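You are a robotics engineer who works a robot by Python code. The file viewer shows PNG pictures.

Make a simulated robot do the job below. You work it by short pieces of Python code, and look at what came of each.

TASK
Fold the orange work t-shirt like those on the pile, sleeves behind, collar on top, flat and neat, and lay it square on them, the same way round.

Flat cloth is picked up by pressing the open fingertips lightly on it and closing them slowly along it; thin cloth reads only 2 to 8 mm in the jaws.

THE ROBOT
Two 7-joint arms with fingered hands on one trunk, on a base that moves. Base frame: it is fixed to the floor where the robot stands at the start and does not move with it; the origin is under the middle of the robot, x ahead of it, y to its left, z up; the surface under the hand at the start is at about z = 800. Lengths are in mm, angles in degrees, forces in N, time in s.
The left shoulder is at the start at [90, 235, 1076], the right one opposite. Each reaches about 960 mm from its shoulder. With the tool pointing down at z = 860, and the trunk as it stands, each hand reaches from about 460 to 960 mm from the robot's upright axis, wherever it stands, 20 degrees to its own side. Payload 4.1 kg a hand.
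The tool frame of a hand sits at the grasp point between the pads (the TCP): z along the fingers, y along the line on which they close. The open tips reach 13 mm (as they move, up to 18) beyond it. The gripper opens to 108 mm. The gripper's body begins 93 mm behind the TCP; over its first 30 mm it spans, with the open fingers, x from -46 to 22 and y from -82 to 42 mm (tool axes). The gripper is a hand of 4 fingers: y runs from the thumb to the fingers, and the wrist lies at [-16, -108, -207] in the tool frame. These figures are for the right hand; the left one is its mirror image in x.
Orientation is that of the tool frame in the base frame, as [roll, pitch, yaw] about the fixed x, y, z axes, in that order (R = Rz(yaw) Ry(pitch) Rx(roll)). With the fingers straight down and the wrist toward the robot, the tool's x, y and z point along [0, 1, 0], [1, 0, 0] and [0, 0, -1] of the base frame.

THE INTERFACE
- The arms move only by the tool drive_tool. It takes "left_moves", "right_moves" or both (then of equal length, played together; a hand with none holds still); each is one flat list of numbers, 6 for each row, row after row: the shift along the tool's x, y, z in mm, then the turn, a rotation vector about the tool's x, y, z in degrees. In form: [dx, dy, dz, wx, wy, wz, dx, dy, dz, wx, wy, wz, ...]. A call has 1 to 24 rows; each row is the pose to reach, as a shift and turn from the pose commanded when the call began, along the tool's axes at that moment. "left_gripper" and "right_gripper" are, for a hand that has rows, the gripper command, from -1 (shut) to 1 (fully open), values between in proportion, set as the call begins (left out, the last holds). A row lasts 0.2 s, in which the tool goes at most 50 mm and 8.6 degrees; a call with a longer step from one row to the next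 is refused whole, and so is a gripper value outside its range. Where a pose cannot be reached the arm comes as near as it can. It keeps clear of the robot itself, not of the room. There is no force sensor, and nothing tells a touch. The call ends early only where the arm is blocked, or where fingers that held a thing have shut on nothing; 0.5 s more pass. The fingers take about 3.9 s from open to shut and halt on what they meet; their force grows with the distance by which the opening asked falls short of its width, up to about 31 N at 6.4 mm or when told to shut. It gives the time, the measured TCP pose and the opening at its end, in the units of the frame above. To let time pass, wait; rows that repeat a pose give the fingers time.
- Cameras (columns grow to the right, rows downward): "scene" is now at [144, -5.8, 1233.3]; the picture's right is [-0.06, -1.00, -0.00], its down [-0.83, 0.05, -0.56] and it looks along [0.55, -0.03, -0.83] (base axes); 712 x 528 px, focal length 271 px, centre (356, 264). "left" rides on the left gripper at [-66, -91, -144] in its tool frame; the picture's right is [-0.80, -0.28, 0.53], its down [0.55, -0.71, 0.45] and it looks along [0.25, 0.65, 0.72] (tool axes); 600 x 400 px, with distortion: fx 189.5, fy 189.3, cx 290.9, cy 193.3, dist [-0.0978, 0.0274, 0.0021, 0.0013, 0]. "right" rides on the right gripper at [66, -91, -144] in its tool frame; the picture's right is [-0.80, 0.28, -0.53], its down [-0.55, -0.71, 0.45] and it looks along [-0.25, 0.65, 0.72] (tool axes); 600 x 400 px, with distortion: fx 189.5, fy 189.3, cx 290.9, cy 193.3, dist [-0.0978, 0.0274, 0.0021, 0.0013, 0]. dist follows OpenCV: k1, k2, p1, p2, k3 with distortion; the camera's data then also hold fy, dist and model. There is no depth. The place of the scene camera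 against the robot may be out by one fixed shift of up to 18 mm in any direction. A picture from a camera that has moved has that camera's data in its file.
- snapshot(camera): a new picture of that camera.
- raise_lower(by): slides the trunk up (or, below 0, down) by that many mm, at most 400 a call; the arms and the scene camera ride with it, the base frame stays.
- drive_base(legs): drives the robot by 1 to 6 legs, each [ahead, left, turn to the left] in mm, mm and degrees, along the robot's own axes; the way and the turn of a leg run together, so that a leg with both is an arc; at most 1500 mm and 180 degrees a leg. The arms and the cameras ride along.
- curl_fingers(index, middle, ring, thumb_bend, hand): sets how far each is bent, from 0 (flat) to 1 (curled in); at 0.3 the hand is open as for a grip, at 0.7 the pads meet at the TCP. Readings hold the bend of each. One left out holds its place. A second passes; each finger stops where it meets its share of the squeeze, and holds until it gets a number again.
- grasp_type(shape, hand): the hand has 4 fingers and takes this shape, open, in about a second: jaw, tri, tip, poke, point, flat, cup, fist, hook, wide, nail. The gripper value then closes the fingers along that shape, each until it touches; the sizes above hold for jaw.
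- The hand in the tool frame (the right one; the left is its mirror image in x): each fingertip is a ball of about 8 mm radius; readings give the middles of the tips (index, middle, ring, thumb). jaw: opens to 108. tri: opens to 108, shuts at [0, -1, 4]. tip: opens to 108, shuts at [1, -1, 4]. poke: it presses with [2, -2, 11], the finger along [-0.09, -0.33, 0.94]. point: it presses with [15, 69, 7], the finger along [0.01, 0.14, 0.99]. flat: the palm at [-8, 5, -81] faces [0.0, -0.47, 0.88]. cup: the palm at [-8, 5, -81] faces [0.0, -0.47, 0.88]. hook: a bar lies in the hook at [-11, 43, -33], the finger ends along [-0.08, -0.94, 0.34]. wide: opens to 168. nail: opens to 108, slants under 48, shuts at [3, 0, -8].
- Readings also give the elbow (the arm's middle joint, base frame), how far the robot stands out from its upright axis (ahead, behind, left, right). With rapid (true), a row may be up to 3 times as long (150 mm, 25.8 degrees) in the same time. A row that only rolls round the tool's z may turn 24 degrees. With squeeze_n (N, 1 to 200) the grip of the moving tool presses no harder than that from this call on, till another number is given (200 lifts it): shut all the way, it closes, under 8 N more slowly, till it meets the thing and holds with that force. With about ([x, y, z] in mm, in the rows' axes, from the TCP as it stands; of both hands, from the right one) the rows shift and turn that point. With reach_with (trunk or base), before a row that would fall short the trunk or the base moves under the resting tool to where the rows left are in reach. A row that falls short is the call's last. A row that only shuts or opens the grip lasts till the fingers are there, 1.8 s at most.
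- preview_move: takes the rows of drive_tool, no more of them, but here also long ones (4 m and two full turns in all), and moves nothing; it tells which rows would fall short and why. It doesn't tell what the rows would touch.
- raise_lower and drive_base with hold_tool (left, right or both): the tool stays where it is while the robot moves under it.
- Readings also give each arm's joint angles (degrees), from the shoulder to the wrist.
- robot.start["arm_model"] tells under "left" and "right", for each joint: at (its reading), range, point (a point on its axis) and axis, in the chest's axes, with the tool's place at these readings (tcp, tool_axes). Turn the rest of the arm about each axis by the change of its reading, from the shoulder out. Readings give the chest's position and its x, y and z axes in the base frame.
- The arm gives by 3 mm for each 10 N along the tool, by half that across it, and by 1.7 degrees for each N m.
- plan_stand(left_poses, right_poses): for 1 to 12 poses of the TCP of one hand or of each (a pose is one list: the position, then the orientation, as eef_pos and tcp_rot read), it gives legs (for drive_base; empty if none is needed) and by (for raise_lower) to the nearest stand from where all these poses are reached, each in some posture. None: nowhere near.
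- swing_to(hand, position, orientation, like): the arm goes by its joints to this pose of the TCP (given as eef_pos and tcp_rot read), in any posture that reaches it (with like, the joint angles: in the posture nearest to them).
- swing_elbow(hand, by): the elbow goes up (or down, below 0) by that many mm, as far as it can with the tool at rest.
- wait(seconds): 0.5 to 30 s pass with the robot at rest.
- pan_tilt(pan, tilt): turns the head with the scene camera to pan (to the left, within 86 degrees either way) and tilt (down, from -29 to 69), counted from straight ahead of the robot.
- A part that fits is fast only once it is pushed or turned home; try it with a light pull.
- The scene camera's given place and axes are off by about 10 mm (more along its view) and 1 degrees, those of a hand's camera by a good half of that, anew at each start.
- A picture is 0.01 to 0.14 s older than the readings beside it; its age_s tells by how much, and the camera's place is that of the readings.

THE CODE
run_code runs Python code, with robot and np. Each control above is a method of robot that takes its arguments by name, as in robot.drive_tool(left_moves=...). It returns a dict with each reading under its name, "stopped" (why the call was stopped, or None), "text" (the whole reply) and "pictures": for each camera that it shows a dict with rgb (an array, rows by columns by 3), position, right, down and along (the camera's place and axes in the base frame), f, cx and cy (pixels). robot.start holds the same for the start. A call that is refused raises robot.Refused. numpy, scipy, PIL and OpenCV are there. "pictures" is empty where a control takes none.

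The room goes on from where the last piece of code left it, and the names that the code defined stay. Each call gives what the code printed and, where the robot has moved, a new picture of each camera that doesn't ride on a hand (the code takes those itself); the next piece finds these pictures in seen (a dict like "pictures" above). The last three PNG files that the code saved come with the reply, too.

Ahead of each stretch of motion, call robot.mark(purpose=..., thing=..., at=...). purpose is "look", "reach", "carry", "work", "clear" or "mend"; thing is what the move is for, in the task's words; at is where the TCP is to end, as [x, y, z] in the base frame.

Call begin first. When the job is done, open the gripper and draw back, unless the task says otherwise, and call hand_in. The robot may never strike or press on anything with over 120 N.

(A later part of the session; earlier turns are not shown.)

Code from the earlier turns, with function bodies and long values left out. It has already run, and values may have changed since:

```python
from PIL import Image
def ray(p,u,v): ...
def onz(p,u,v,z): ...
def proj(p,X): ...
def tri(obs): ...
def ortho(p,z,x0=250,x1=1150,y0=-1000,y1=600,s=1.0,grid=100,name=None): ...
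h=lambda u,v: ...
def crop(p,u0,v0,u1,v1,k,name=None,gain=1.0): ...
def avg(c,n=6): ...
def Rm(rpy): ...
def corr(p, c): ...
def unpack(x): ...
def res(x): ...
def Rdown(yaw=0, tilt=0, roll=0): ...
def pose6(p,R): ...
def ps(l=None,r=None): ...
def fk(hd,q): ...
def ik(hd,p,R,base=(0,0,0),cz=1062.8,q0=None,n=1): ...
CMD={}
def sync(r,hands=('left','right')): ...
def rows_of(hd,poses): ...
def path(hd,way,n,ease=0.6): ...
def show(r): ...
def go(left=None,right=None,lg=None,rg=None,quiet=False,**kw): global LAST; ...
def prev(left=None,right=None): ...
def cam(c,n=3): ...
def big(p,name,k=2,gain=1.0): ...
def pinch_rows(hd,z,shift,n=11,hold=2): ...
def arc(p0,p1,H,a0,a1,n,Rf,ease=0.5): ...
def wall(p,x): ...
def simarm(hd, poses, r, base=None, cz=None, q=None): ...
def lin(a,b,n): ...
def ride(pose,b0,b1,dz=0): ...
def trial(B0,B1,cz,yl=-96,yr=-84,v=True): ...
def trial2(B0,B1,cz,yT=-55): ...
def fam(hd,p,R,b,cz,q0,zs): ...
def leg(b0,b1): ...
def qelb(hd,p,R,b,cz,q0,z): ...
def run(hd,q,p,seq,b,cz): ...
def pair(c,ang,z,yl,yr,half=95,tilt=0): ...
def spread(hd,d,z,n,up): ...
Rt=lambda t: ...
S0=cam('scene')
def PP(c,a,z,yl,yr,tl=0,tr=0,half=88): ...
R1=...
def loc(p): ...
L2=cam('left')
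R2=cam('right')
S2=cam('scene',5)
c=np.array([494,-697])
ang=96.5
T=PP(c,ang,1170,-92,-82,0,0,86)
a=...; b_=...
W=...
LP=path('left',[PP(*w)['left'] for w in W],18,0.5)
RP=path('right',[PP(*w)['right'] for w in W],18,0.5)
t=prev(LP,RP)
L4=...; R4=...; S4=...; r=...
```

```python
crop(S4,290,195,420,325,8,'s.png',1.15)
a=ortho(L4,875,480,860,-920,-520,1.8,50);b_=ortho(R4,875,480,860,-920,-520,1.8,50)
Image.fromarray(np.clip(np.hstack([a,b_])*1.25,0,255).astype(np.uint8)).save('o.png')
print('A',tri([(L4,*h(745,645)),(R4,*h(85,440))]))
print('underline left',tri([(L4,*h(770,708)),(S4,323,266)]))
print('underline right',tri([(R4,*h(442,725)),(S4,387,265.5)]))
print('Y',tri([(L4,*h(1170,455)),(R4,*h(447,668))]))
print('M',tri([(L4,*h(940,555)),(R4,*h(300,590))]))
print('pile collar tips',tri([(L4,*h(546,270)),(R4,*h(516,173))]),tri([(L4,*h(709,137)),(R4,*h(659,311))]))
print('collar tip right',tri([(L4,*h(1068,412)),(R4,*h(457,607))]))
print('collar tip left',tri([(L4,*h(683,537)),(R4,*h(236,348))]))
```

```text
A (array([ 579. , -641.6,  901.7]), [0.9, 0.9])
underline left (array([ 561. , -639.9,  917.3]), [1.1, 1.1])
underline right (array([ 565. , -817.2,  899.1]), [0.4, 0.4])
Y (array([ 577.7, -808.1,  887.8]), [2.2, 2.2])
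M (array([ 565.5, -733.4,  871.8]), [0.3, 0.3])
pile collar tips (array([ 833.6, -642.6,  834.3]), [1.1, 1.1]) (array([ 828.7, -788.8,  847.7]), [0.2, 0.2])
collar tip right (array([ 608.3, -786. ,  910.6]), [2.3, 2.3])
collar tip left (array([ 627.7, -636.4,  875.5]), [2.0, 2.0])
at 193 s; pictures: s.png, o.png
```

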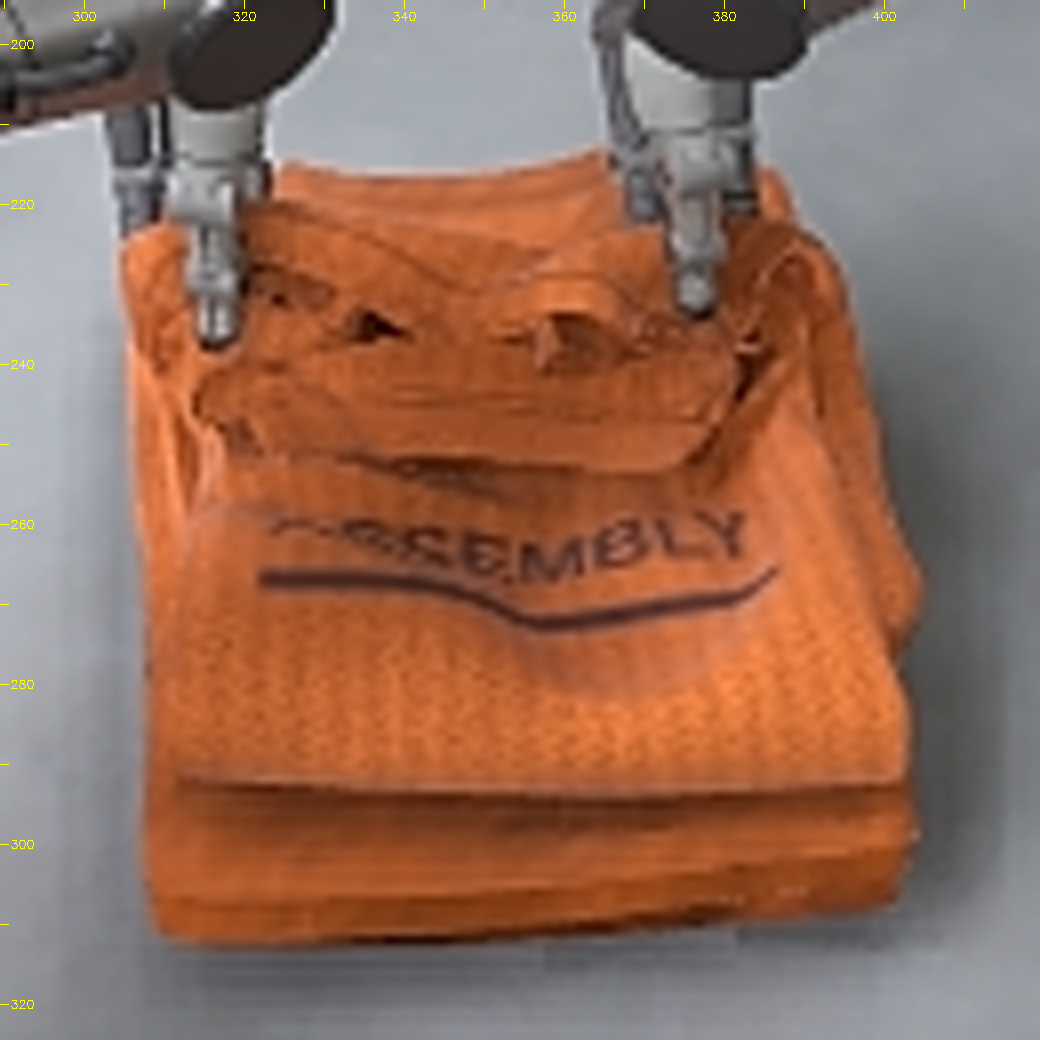

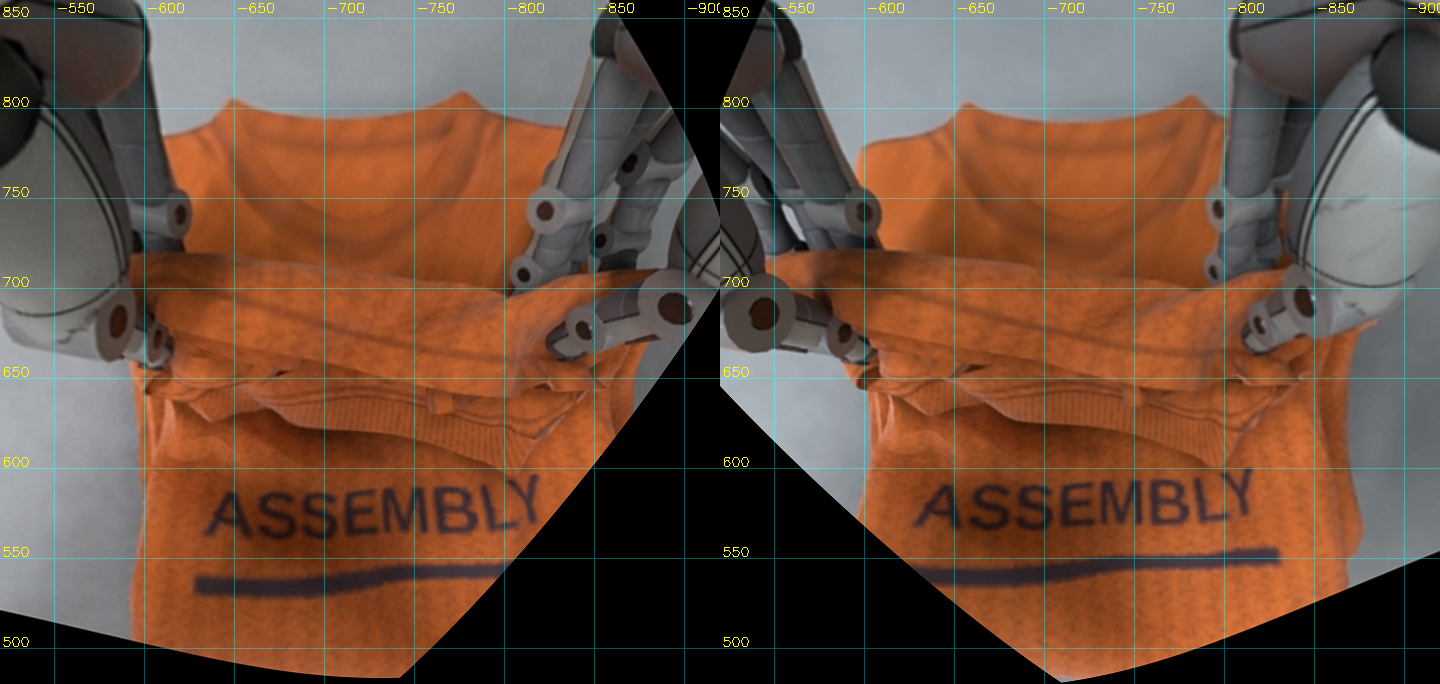

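```python
a=ortho(S0,850,440,860,-900,-540,2,50)
b_=ortho(R1,850,440,860,-900,-540,2,50)
Image.fromarray(np.clip(np.hstack([a,b_])*1.2,0,255).astype(np.uint8)).save('o.png')
print(S4['position'],L4['position'],R4['position'])
crop(L4,300,200,600,400,4,'l.png',1.4);crop(R4,0,120,340,400,3,'r.png',1.4);
```

```text
[ 146.1 -702.6 1531.9] [ 659.4 -686.5 1085.2] [ 659.7 -731.3 1081.5]
at 193 s; pictures: o.png, l.png, r.png
```

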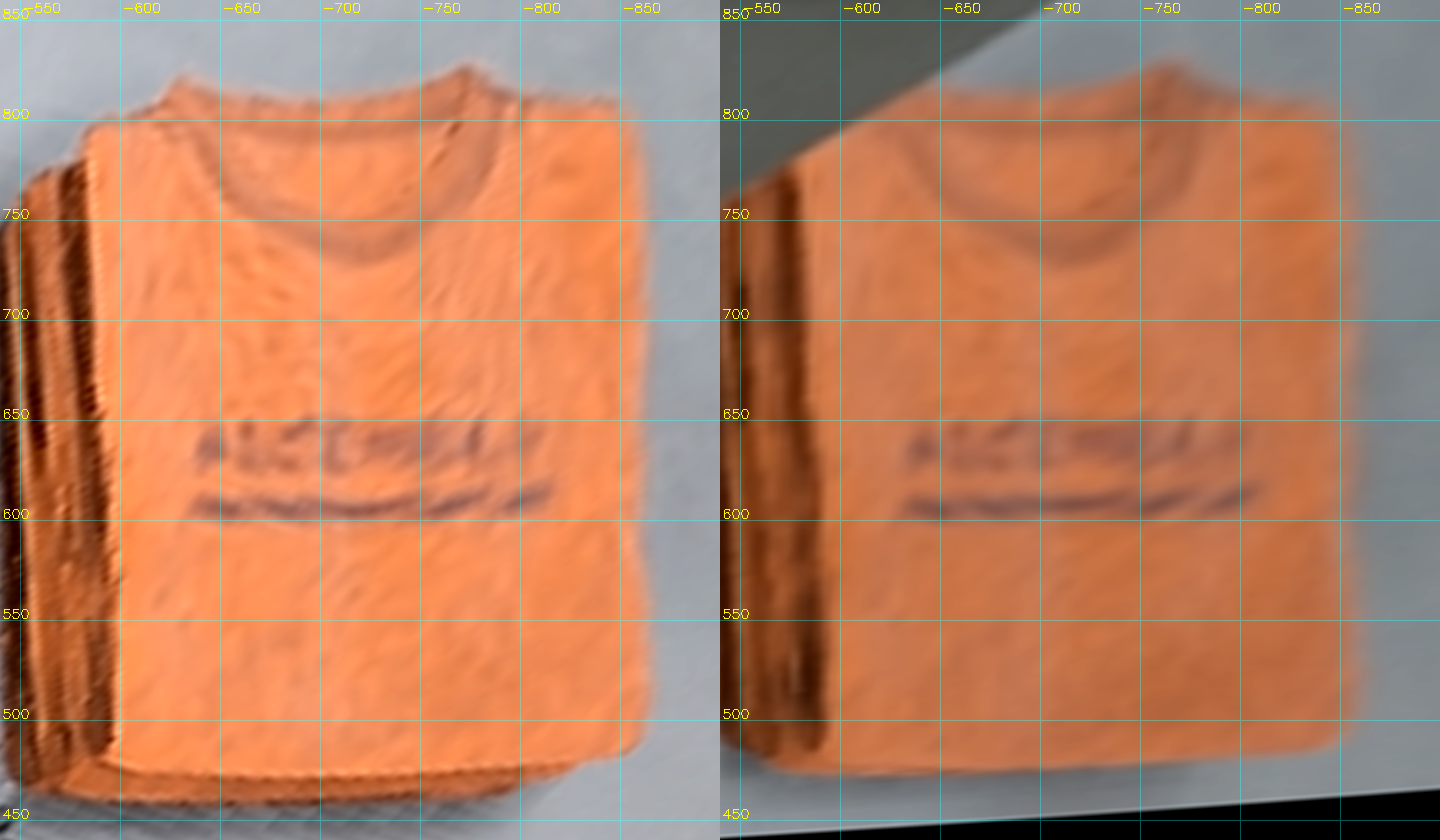

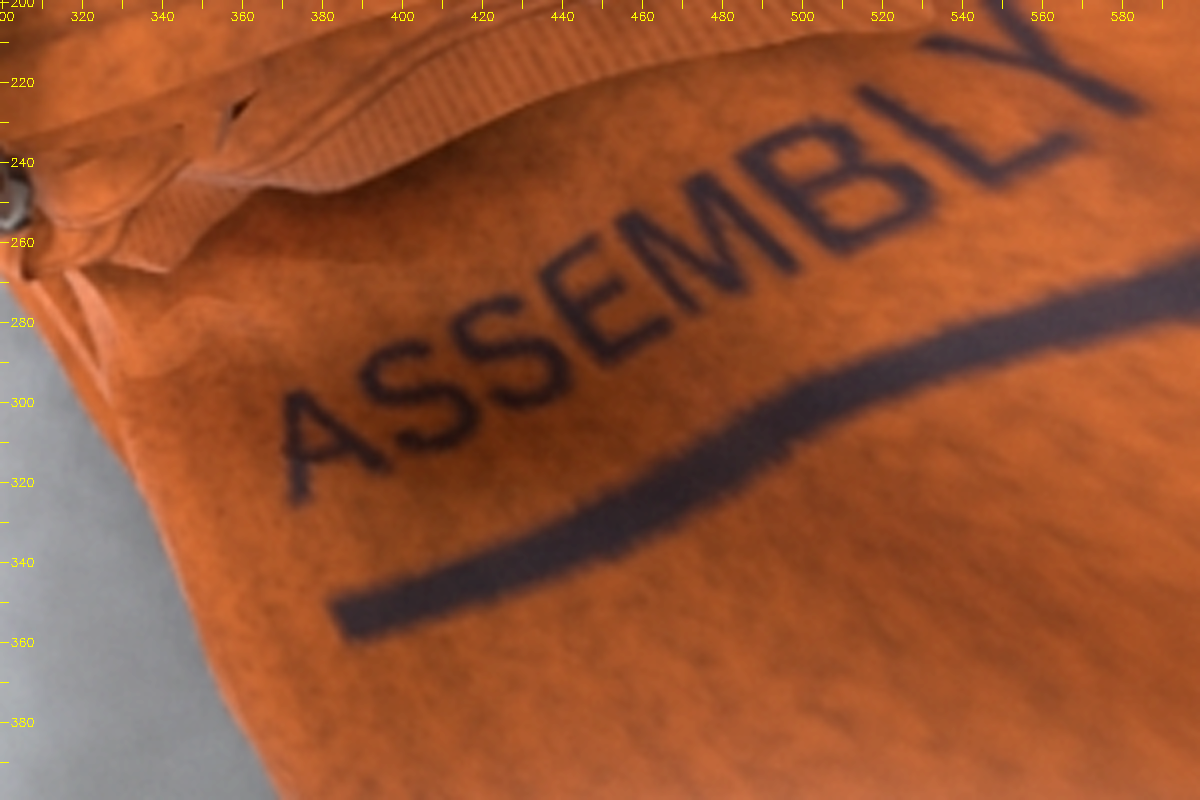

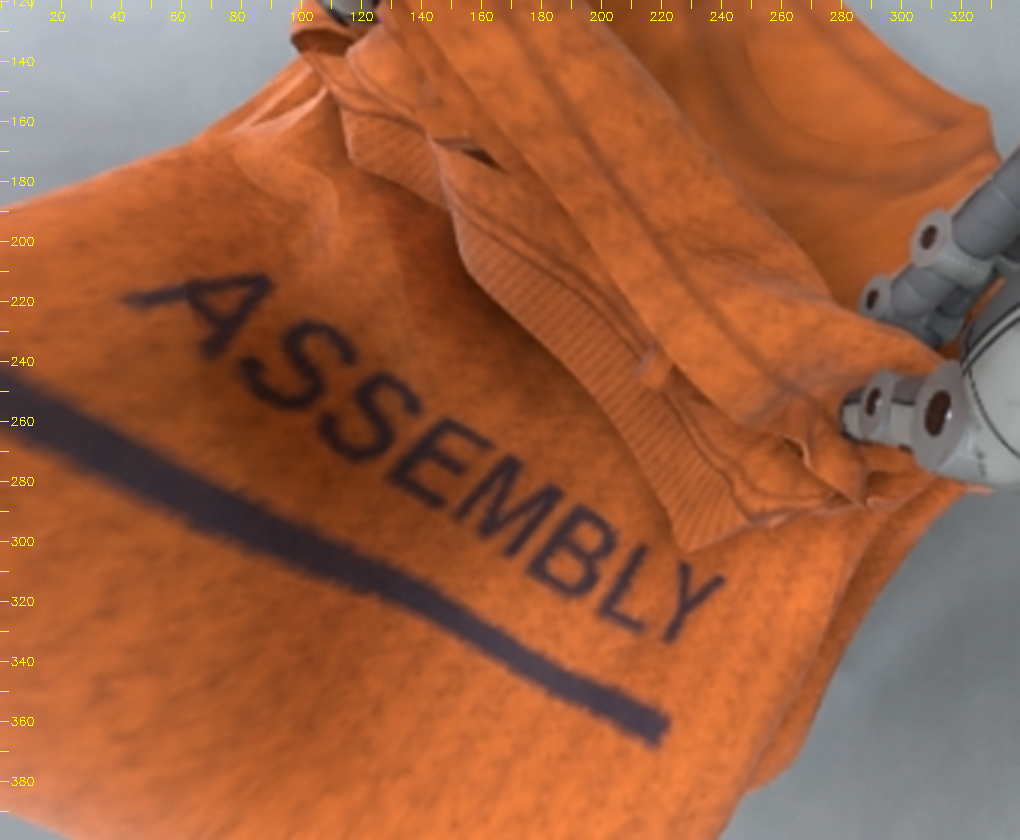

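```python
b=r['robot x, y, heading'];cz=r['chest position'][2]
for dz in (0,75):
  for tl in (0,-8,-16):
    print('trunk',dz,'tilt',tl)
    for hd in ['left','right']:
        q=np.array(r[hd+'_joint angles']);p=(CMD[hd][0]+[0,0,dz],CMD[hd][1])
        for w in [((600,-703),93.5,1040,-92,-82,-12,-12,86),((520,-697),96,1110,-92,-82,tl,tl,86),((459,-694),97,1105,-92,-82,tl,tl,86)]:
            tg=PP(*w)[hd];o=simarm(hd,lin(p,tg,6),r,b,cz+dz,q);q=o[-1][0];p=tg
        print('   ',hd,q,round(o[-1][1],1),o[-1][2])
```

```text
trunk 0 tilt 0
    left [  57.1   40.6  -68.3  143.    38.7 -114.   103.1] 27.4 [ 397.  -287.5 1224.3]
    right [ 121.1   42.5 -144.8  143.    14.7  -50.8  143.5] 0.1 [  398.8 -1021.7  1585.8]
trunk 0 tilt -8
    left [  55.4   41.1  -61.9  143.    47.2 -114.   101.8] 14.3 [ 391.5 -281.5 1219.8]
    right [ 102.    54.  -116.4  143.    41.3  -60.6  111.4] 0.1 [  404.3 -1112.2  1494.7]
trunk 0 tilt -16
    left [  54.7   42.4  -58.   143.    54.5 -112.5  101.7] 0.0 [ 387.3 -272.6 1222.4]
    right [ 101.3   53.8 -110.7  139.4   56.9  -59.   101.3] 0.0 [  406.  -1110.2  1493.2]
trunk 75 tilt 0
    left [  44.5   39.7  -75.7  142.1   15.7 -110.5   99. ] 0.0 [ 344.9 -272.7 1229. ]
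    right [  80.9   51.2 -113.   140.1   18.   -72.5  112.8] 0.0 [  413.4 -1133.3  1443.7]
trunk 75 tilt -8
    left [  46.3   40.9  -70.7  141.    28.8 -108.3   99.2] 0.0 [ 353.2 -268.6 1243.8]
    right [  85.9   50.8 -112.7  138.1   31.1  -66.2  109.5] 0.0 [  419.2 -1122.   1472.9]
trunk 75 tilt -16
    left [  48.    41.8  -66.4  138.5   41.1 -105.9   98.4] 0.0 [ 360.2 -265.8 1257. ]
    right [  90.5   49.7 -112.7  135.1   44.8  -60.4  104.2] 0.0 [  424.6 -1107.4  1498.2]
at 193 s; pictures: none, as the robot has not moved
```

```python
W=[((660,-708),92.5,975,-92,-82,-22,-22,86),((600,-704),94,1045,-92,-82,-19,-19,86),((530,-699),96,1094,-92,-82,-17,-17,86),((467,-694),97,1104,-92,-82,-17,-17,86)]
LP=path('left',[PP(*w)['left'] for w in W],17,0.7);RP=path('right',[PP(*w)['right'] for w in W],17,0.7)
t=prev(LP,RP)
if 'every row is in reach' in t:
    robot.mark(purpose='mend',thing='orange work t-shirt',at=[float(v) for v in LP[-1][0]])
    r=go(LP,RP)
    L5=cam('left');R5=cam('right');S5=cam('scene',5)
    a=ortho(S5,852,400,720,-900,-530,1.8,50);b_=ortho(L5,852,400,720,-900,-530,1.8,50);c_=ortho(R5,852,400,720,-900,-530,1.8,50)
    Image.fromarray(np.clip(np.vstack([np.hstack([a,a*0]),np.hstack([b_,c_])])*1.25,0,255).astype(np.uint8)).save('o.png')
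    crop(S5,260,180,460,360,5,'s.png',1.1)
```

```text
every row is in reach
left fingertips at the last pose, as now bent (base frame): [[458.0, -618.0, 1099.0], [458.0, -596.0, 1099.0], [455.0, -581.0, 1102.0], [438.0, -609.0, 1105.0]]
right fingertips at the last pose, as now bent (base frame): [[475.0, -771.0, 1099.0], [481.0, -788.0, 1098.0], [487.0, -806.0, 1103.0], [459.0, -785.0, 1105.0]]
t 196.9 stopped None base [-3.1, -697.7, -0.2] chest [3.4, -696.5, 1357.2]
left [ 456.3 -608.1 1103.2] err [-0.2  0.5 -0.8] [-0.1 -0.1 -0.4] open 0.0 bend [0.7, 0.71, 0.71, 0.65] q [63.3, 48.0, -67.0, 143.0, 58.0, -102.7, 106.3] elbow [401.0, -256.0, 1283.0]
    tips tool [[-9.7, 2.2, 4.2], [11.7, 2.8, 5.1], [26.6, 1.3, 0.7], [1.1, -17.8, 4.1]] base [[458.0, -617.7, 1098.6], [456.6, -596.4, 1097.5], [455.2, -581.5, 1102.1], [438.0, -608.5, 1104.4]]
right [ 477.9 -778.7 1104. ] err [ 0.4  0.7 -0. ] [ 0.4 -0.2 -0.2] open 0.0 bend [0.71, 0.71, 0.71, 0.65] q [103.1, 53.5, -112.4, 138.8, 57.5, -57.2, 101.5] elbow [408.0, -1105.0, 1502.0]
    tips tool [[8.6, 0.5, 3.8], [-8.2, 2.8, 5.3], [-28.6, 2.3, -0.2], [-1.0, -19.2, 3.7]] base [[475.1, -770.5, 1100.3], [481.1, -786.3, 1098.1], [487.4, -805.8, 1103.4], [459.4, -784.6, 1106.0]]
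at 198 s; pictures: scene, o.png, s.png
```

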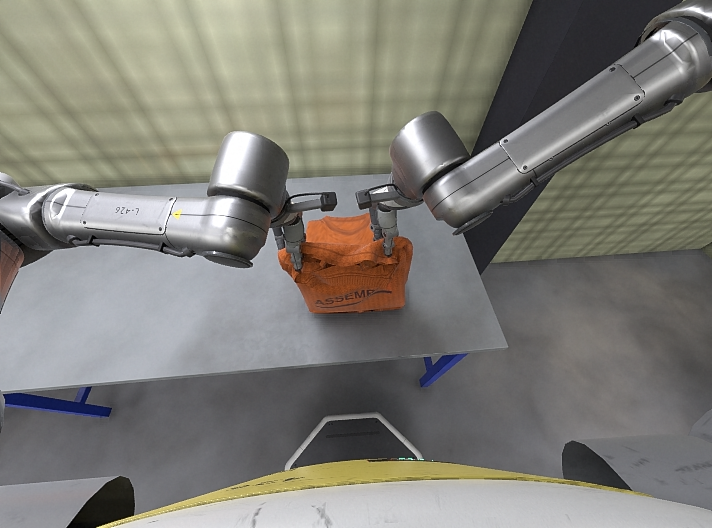

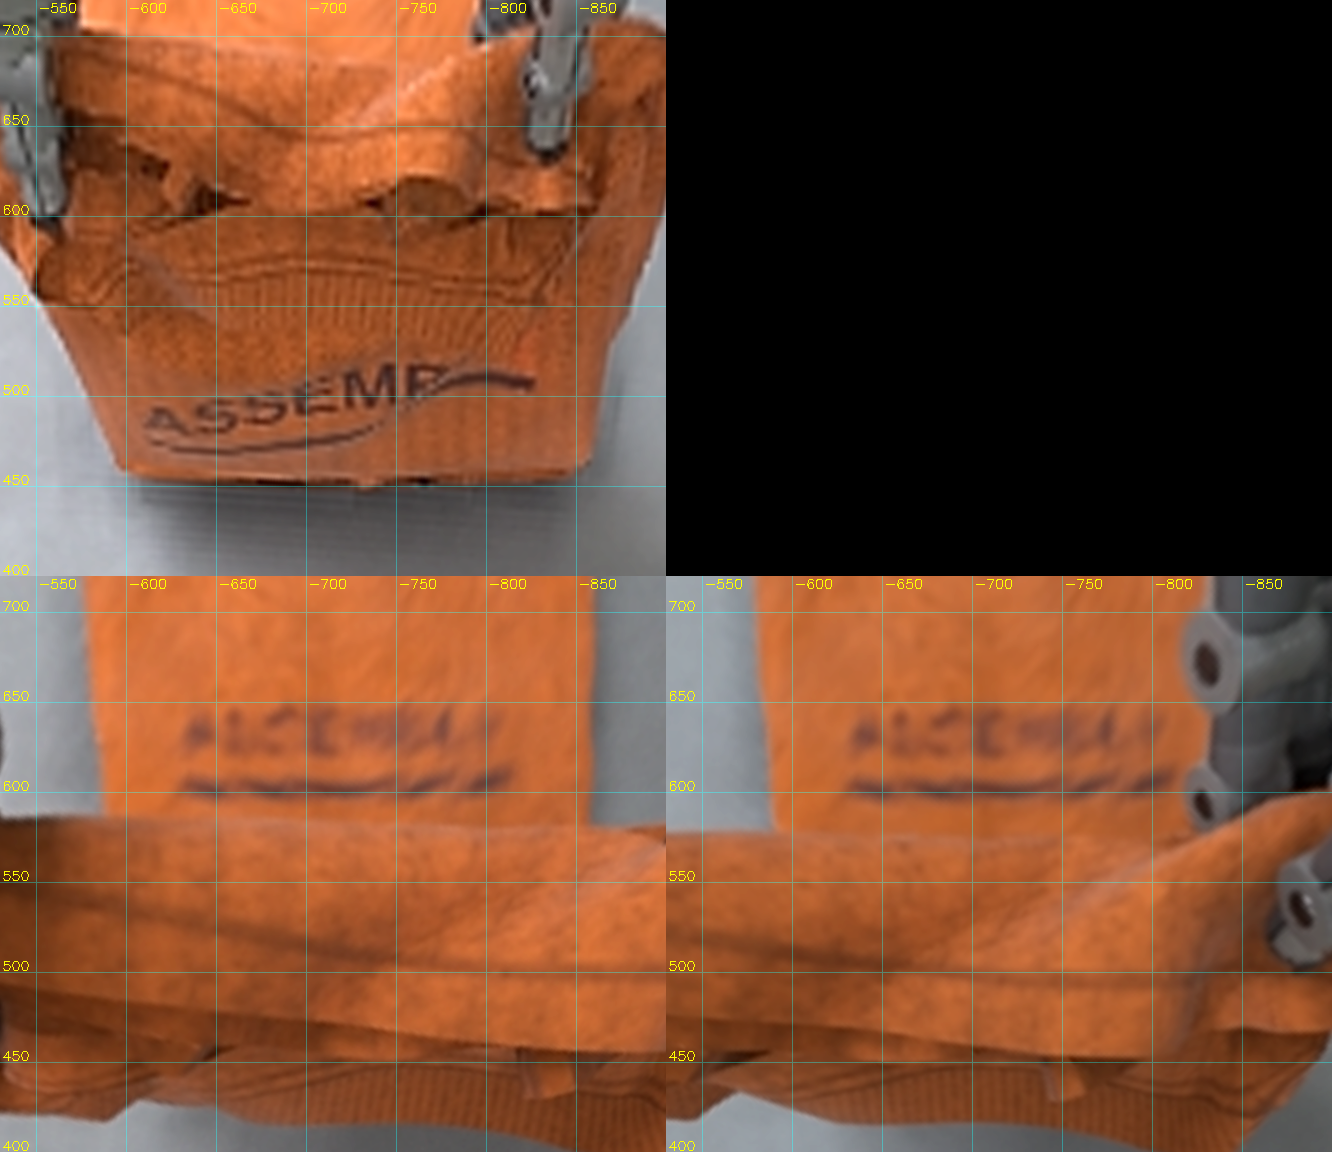

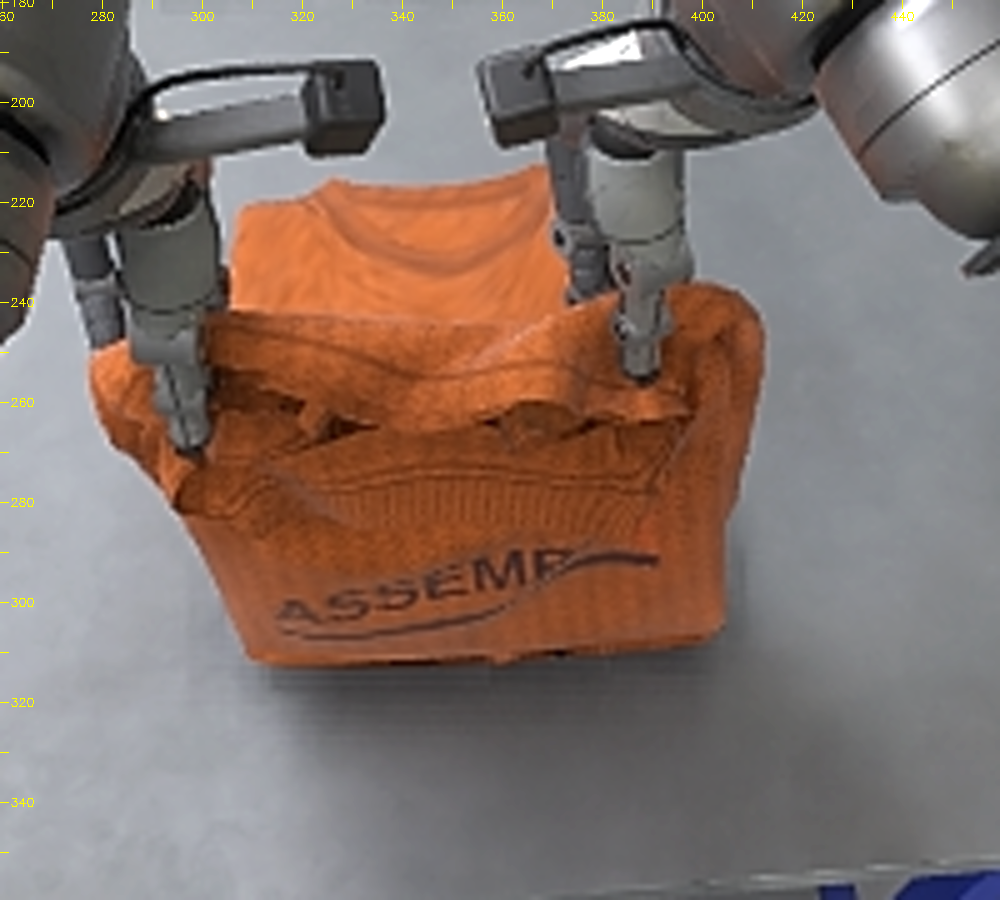

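```python
W=[((471,-695),96.8,1080,-92,-82,-17,-17,86),((522,-698),95.5,1044,-92,-82,-18,-18,86),((584,-703),94,998,-92,-82,-20,-20,86),((644,-707),92.7,945,-92,-82,-23,-23,86),((679,-709),92,910,-92,-82,-25,-25,86)]
LP=path('left',[PP(*w)['left'] for w in W],18,0.5);RP=path('right',[PP(*w)['right'] for w in W],18,0.5)
t=prev(LP,RP)
if 'every row is in reach' in t:
    robot.mark(purpose='carry',thing='orange work t-shirt',at=[float(v) for v in LP[-1][0]])
    r=go(LP,RP)
    L6=cam('left');R6=cam('right');S6=cam('scene',5)
    crop(S6,290,195,420,325,8,'s.png',1.15)
    a=ortho(L6,875,440,860,-920,-520,1.8,50);b_=ortho(R6,875,440,860,-920,-520,1.8,50)
    Image.fromarray(np.clip(np.hstack([a,b_])*1.25,0,255).astype(np.uint8)).save('h.png')
    ortho(S6,862,420,900,-920,-520,2.2,50,'o.png')
```

```text
every row is in reach
left fingertips at the last pose, as now bent (base frame): [[677.0, -632.0, 906.0], [678.0, -610.0, 904.0], [678.0, -595.0, 909.0], [659.0, -621.0, 914.0]]
right fingertips at the last pose, as now bent (base frame): [[680.0, -786.0, 905.0], [684.0, -803.0, 903.0], [689.0, -822.0, 908.0], [664.0, -799.0, 914.0]]
t 201.6 stopped None base [-3.1, -697.7, -0.2] chest [5.5, -696.7, 1355.5]
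left [ 676.4 -622.8  909.9] err [ 0.4  0.3 -0.1] [ 0.4  0.  -0. ] open 0.0 bend [0.7, 0.71, 0.71, 0.65] q [61.6, 28.9, -74.4, 79.3, 57.4, -72.7, 65.4] elbow [427.0, -365.0, 1215.0]
    tips tool [[-9.7, 2.2, 4.2], [11.7, 2.8, 5.1], [26.6, 1.3, 0.7], [1.1, -17.8, 4.1]] base [[676.6, -632.5, 905.1], [676.8, -611.1, 904.2], [677.3, -596.2, 908.9], [658.5, -621.7, 913.7]]
right [ 681.9 -793.4  908.9] err [-0.1  1.5 -1.1] [0.5 0.2 0.3] open 0.0 bend [0.71, 0.71, 0.71, 0.65] q [85.2, 30.5, -114.4, 80.0, 83.9, -41.5, 62.8] elbow [466.0, -1002.0, 1350.0]
    tips tool [[8.6, 0.5, 3.8], [-8.2, 2.8, 5.3], [-28.6, 2.3, -0.2], [-1.0, -19.2, 3.7]] base [[679.2, -785.1, 905.3], [683.6, -801.4, 902.8], [689.1, -821.1, 907.9], [663.4, -797.8, 913.7]]
at 203 s; pictures: scene, s.png, h.png, o.png
```

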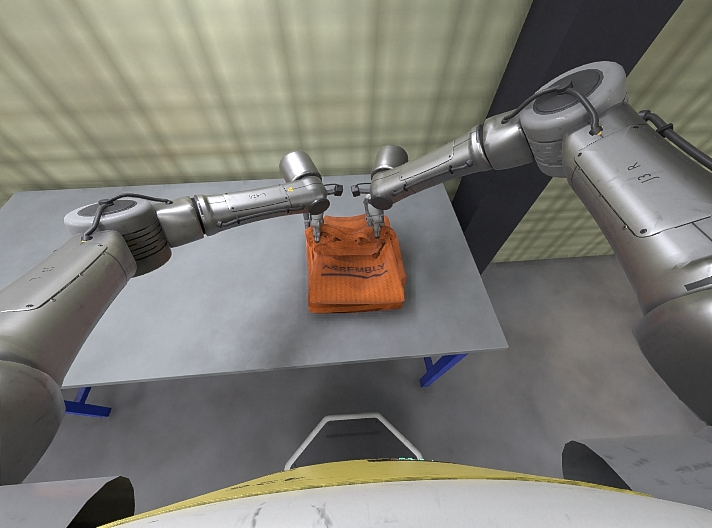

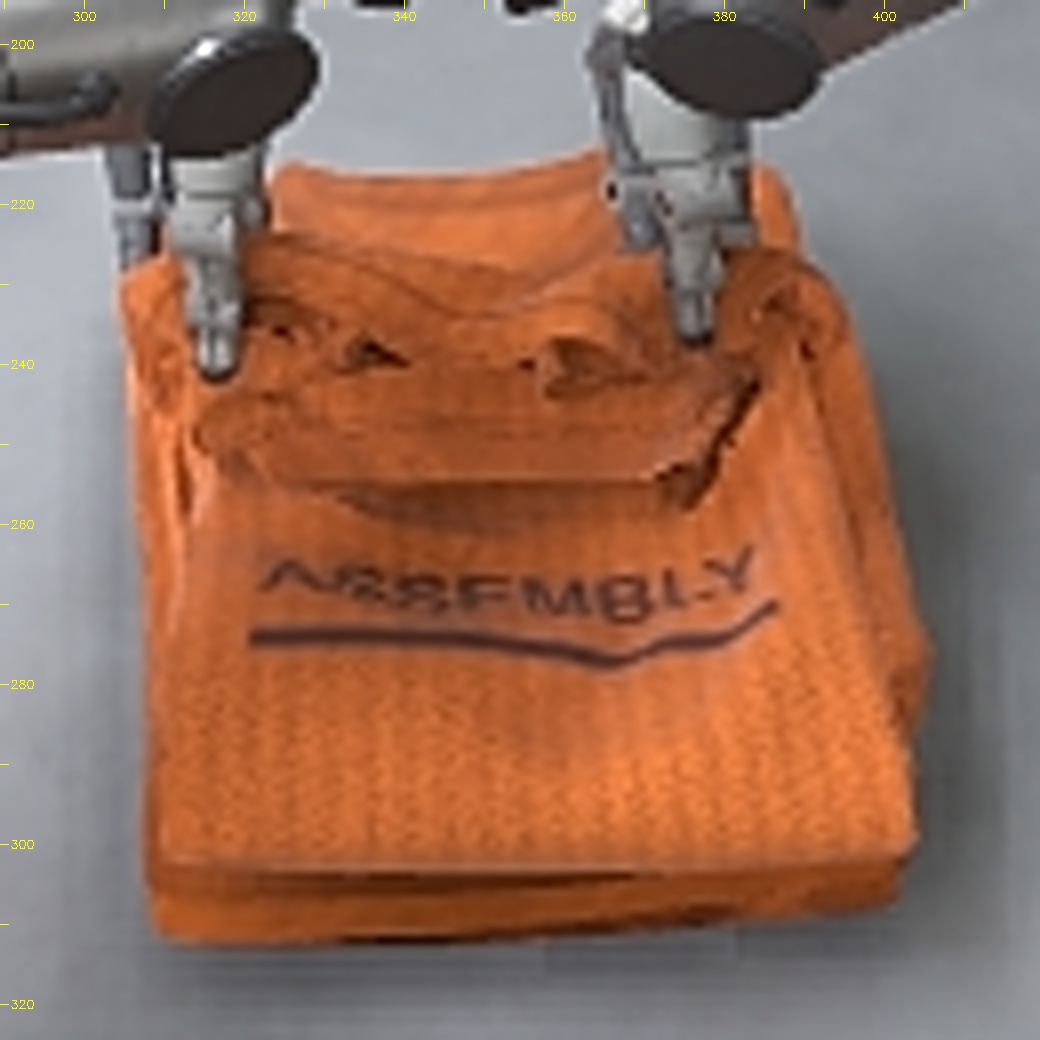

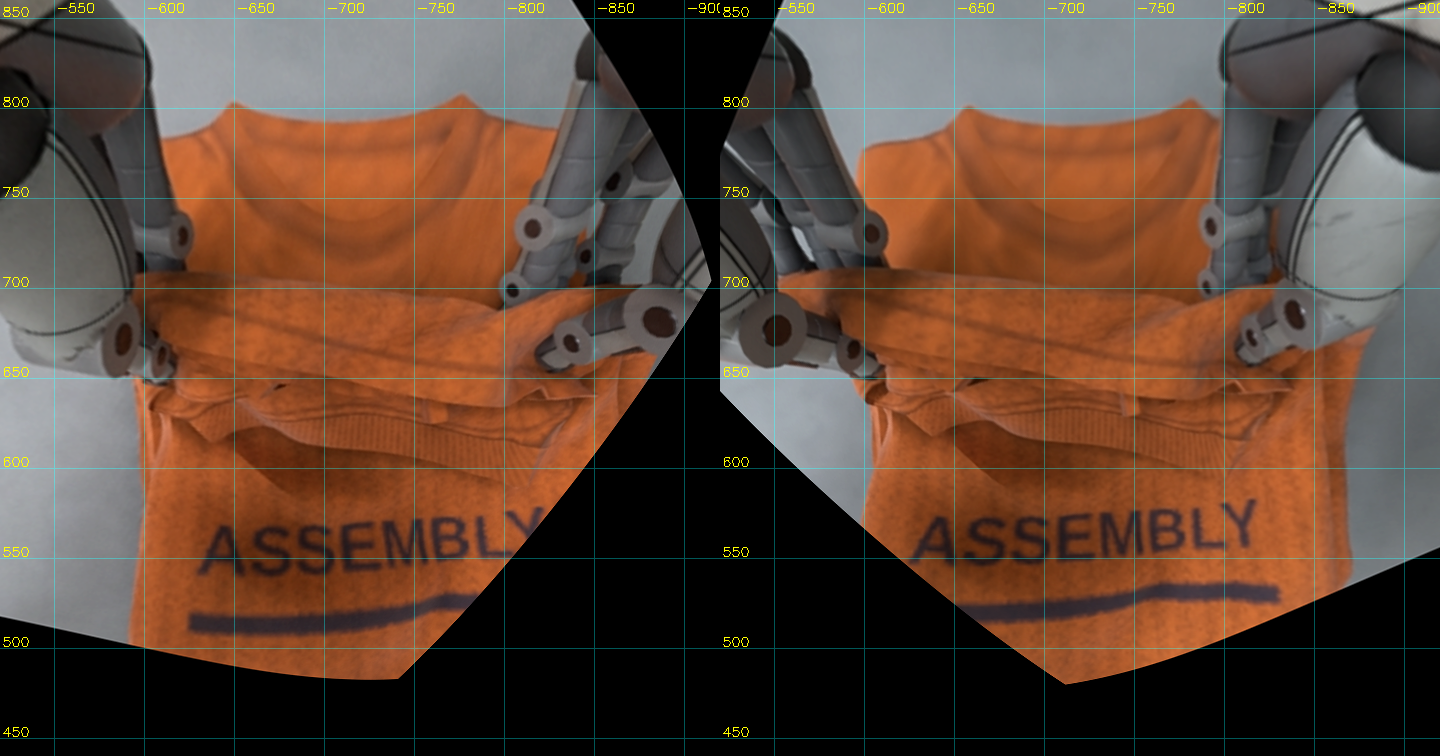

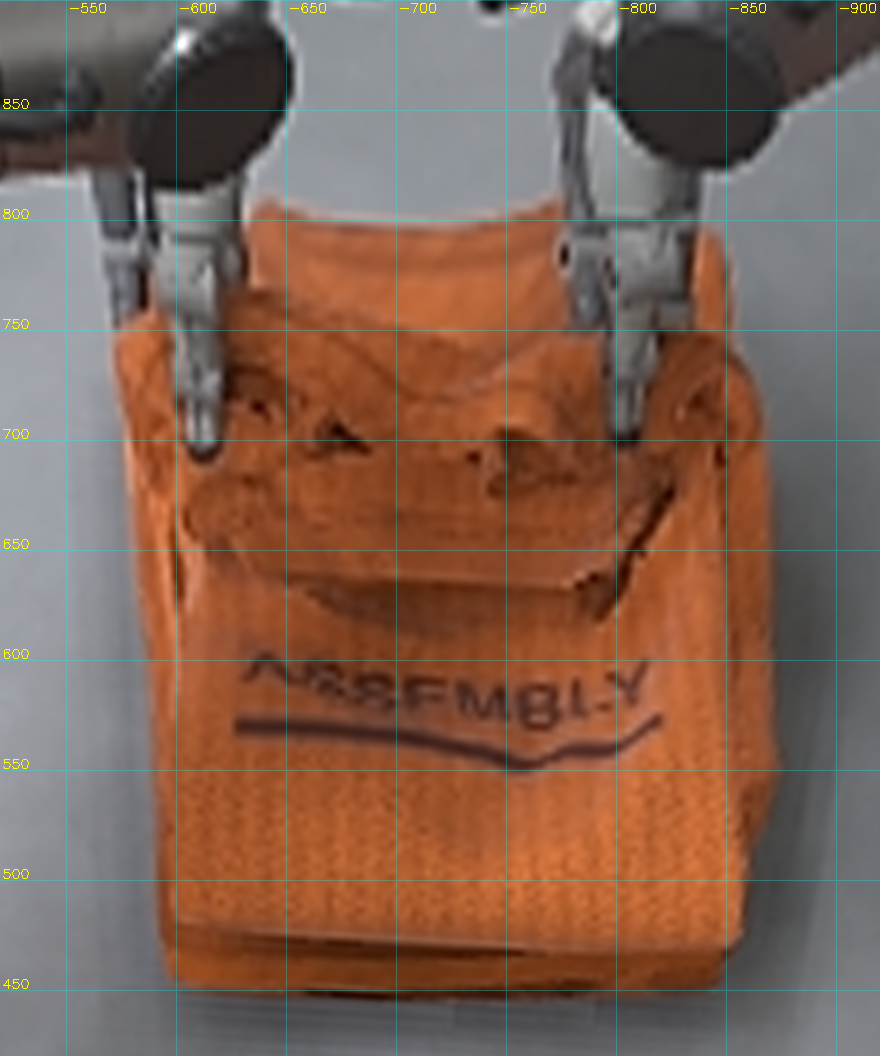

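```python
W=[((697,-707),91.7,895,-92,-82,-27,-27,86.5),((711,-705),91.5,885,-92,-82,-28,-28,87)]
LP=path('left',[PP(*w)['left'] for w in W],5,0.6);RP=path('right',[PP(*w)['right'] for w in W],5,0.6)
t=prev(LP,RP)
if 'every row is in reach' in t:
    robot.mark(purpose='carry',thing='orange work t-shirt',at=[float(v) for v in LP[-1][0]])
    r=go(LP,RP)
    L7=cam('left');R7=cam('right');S7=cam('scene',5)
    crop(S7,290,195,420,325,8,'s.png',1.15)
    a=ortho(L7,875,440,860,-920,-520,1.8,50);b_=ortho(R7,875,440,860,-920,-520,1.8,50)
    Image.fromarray(np.clip(np.hstack([a,b_])*1.25,0,255).astype(np.uint8)).save('h.png')
    ortho(S7,875,420,900,-920,-520,2.2,50,'o.png')
```

```text
every row is in reach
left fingertips at the last pose, as now bent (base frame): [[710.0, -627.0, 881.0], [710.0, -605.0, 879.0], [711.0, -590.0, 884.0], [692.0, -616.0, 890.0]]
right fingertips at the last pose, as now bent (base frame): [[711.0, -783.0, 880.0], [715.0, -800.0, 878.0], [720.0, -819.0, 883.0], [695.0, -795.0, 890.0]]
t 205.0 stopped None base [-3.2, -697.7, -0.2] chest [4.3, -696.7, 1356.8]
left [ 708.7 -618.6  885.7] err [-0.  -0.6  0.7] [ 0.   0.1 -0.2] open 0.0 bend [0.7, 0.71, 0.71, 0.65] q [63.7, 22.4, -75.0, 61.8, 64.1, -68.5, 54.0] elbow [436.0, -410.0, 1215.0]
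    tips tool [[-9.7, 2.2, 4.2], [11.7, 2.8, 5.1], [26.6, 1.3, 0.7], [1.1, -17.8, 4.1]] base [[708.5, -628.3, 881.0], [708.9, -606.9, 879.9], [709.8, -592.0, 884.5], [691.1, -617.3, 890.5]]
right [ 712.6 -790.8  884.5] err [-0.7  1.2 -0.5] [ 0.3  0.  -0.2] open 0.0 bend [0.71, 0.71, 0.71, 0.65] q [80.3, 22.9, -109.4, 61.4, 94.2, -46.7, 47.3] elbow [465.0, -962.0, 1305.0]
    tips tool [[8.6, 0.5, 3.8], [-8.2, 2.8, 5.3], [-28.6, 2.3, -0.2], [-1.0, -19.2, 3.7]] base [[709.9, -782.5, 881.0], [713.9, -798.9, 878.5], [719.3, -818.7, 883.4], [694.3, -794.8, 890.2]]
at 205 s; pictures: scene, s.png, h.png, o.png
```

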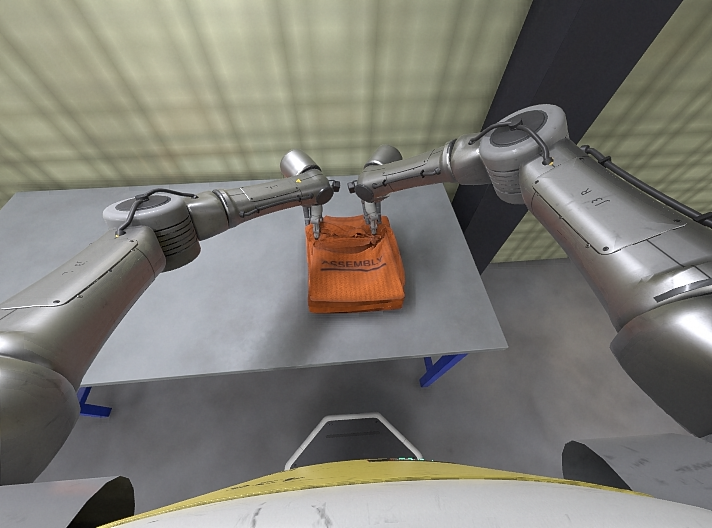

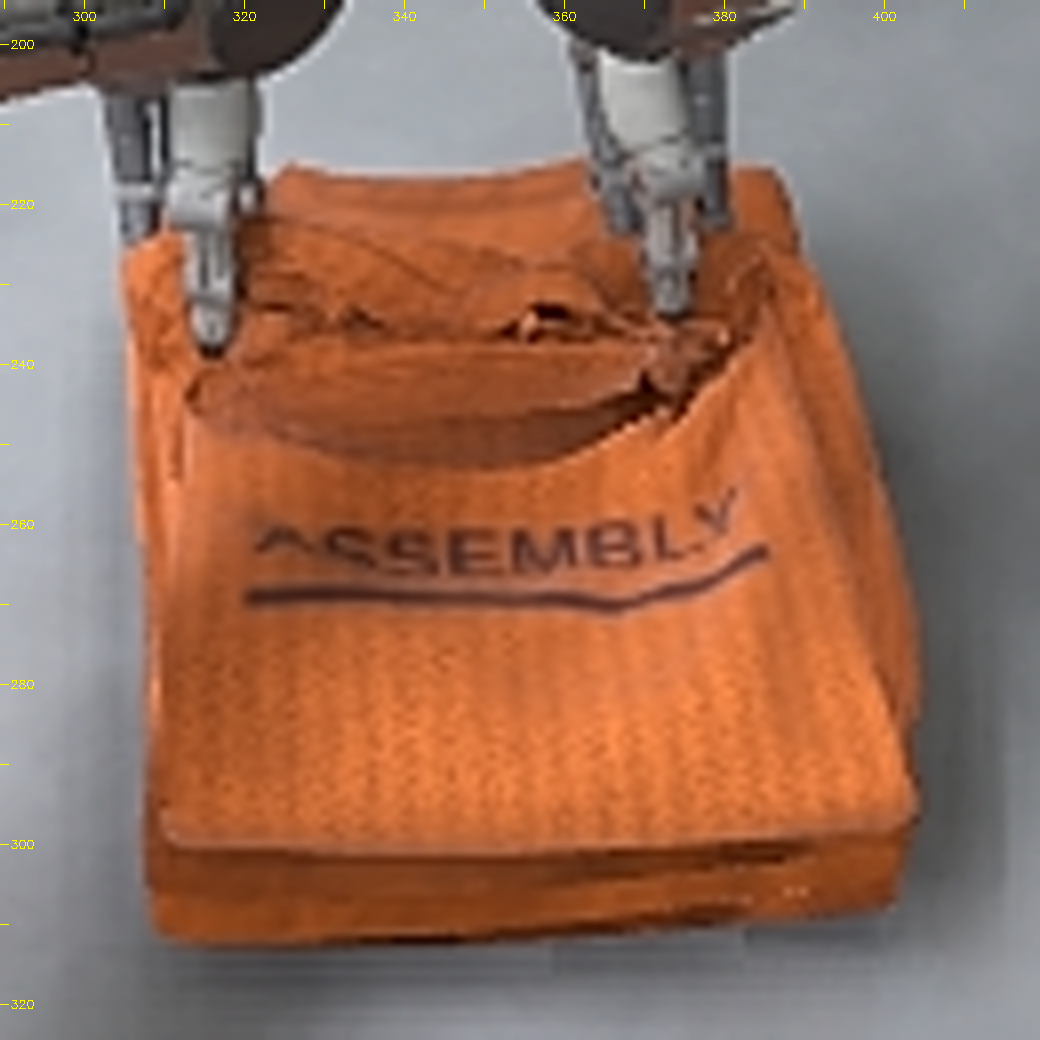

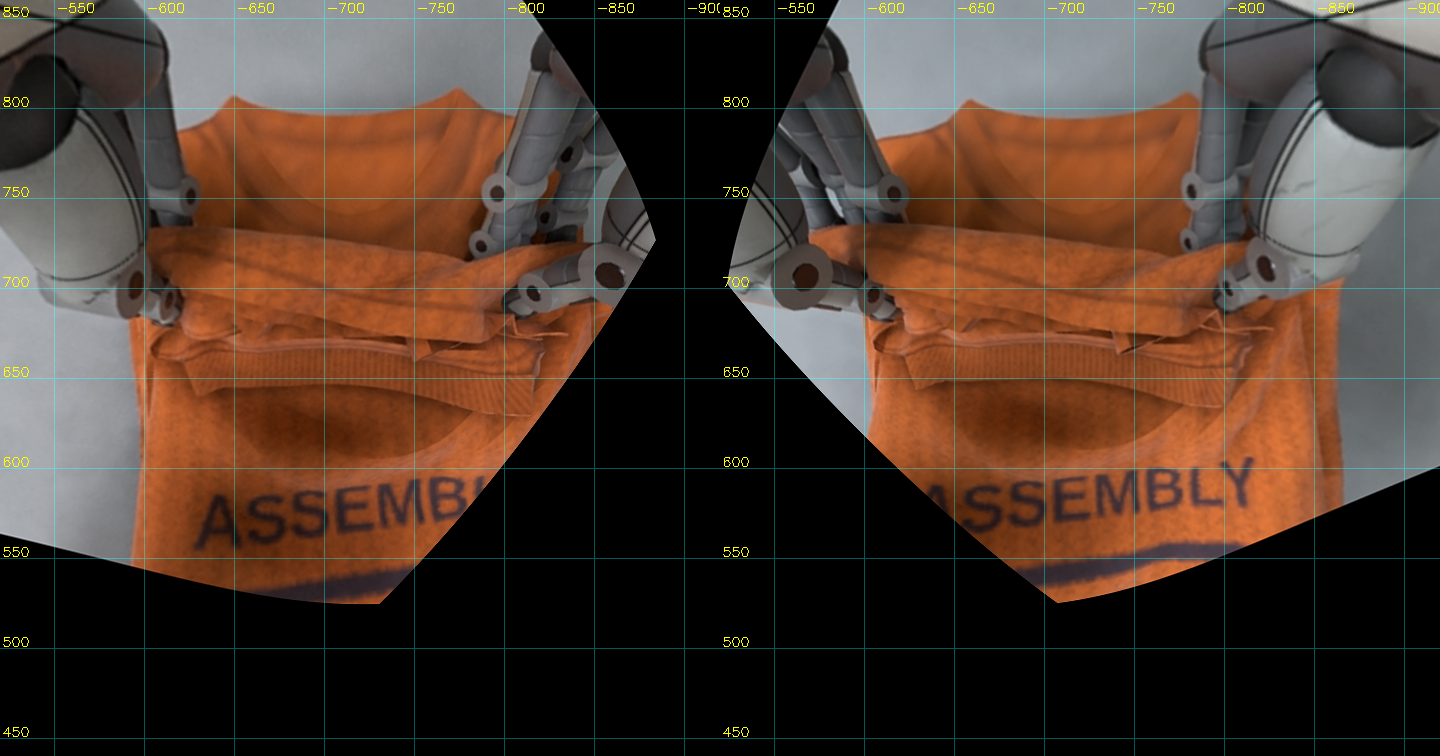

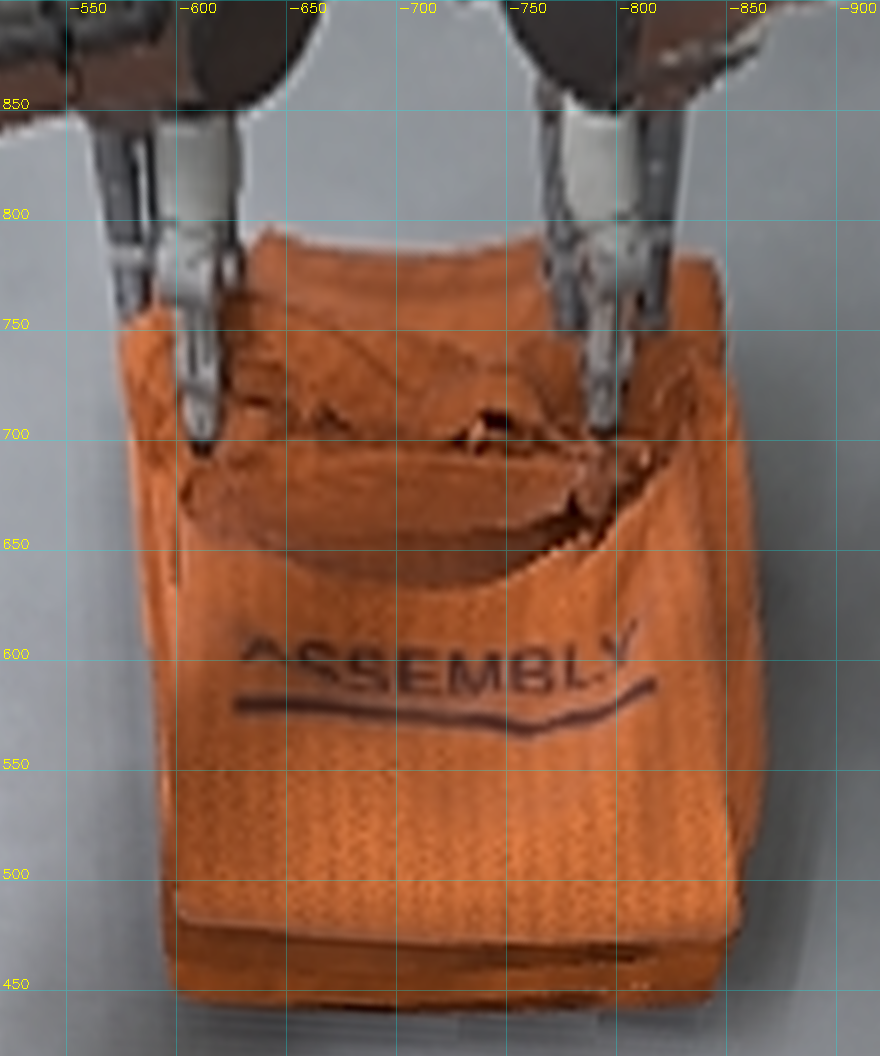

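```python
big(L7,'l.png',2,1.3);big(R7,'r.png',2,1.3)
ims=[]
for z in (870,885,900):
    a=ortho(L7,z,520,760,-880,-560,1.5,50);b_=ortho(R7,z,520,760,-880,-560,1.5,50);c_=ortho(S7,z,520,760,-880,-560,1.5,50)
    ims.append(np.hstack([a,b_,c_]))
Image.fromarray(np.clip(np.vstack(ims)*1.25,0,255).astype(np.uint8)).save('h.png')
```

```text
at 205 s; pictures: l.png, r.png, h.png
```

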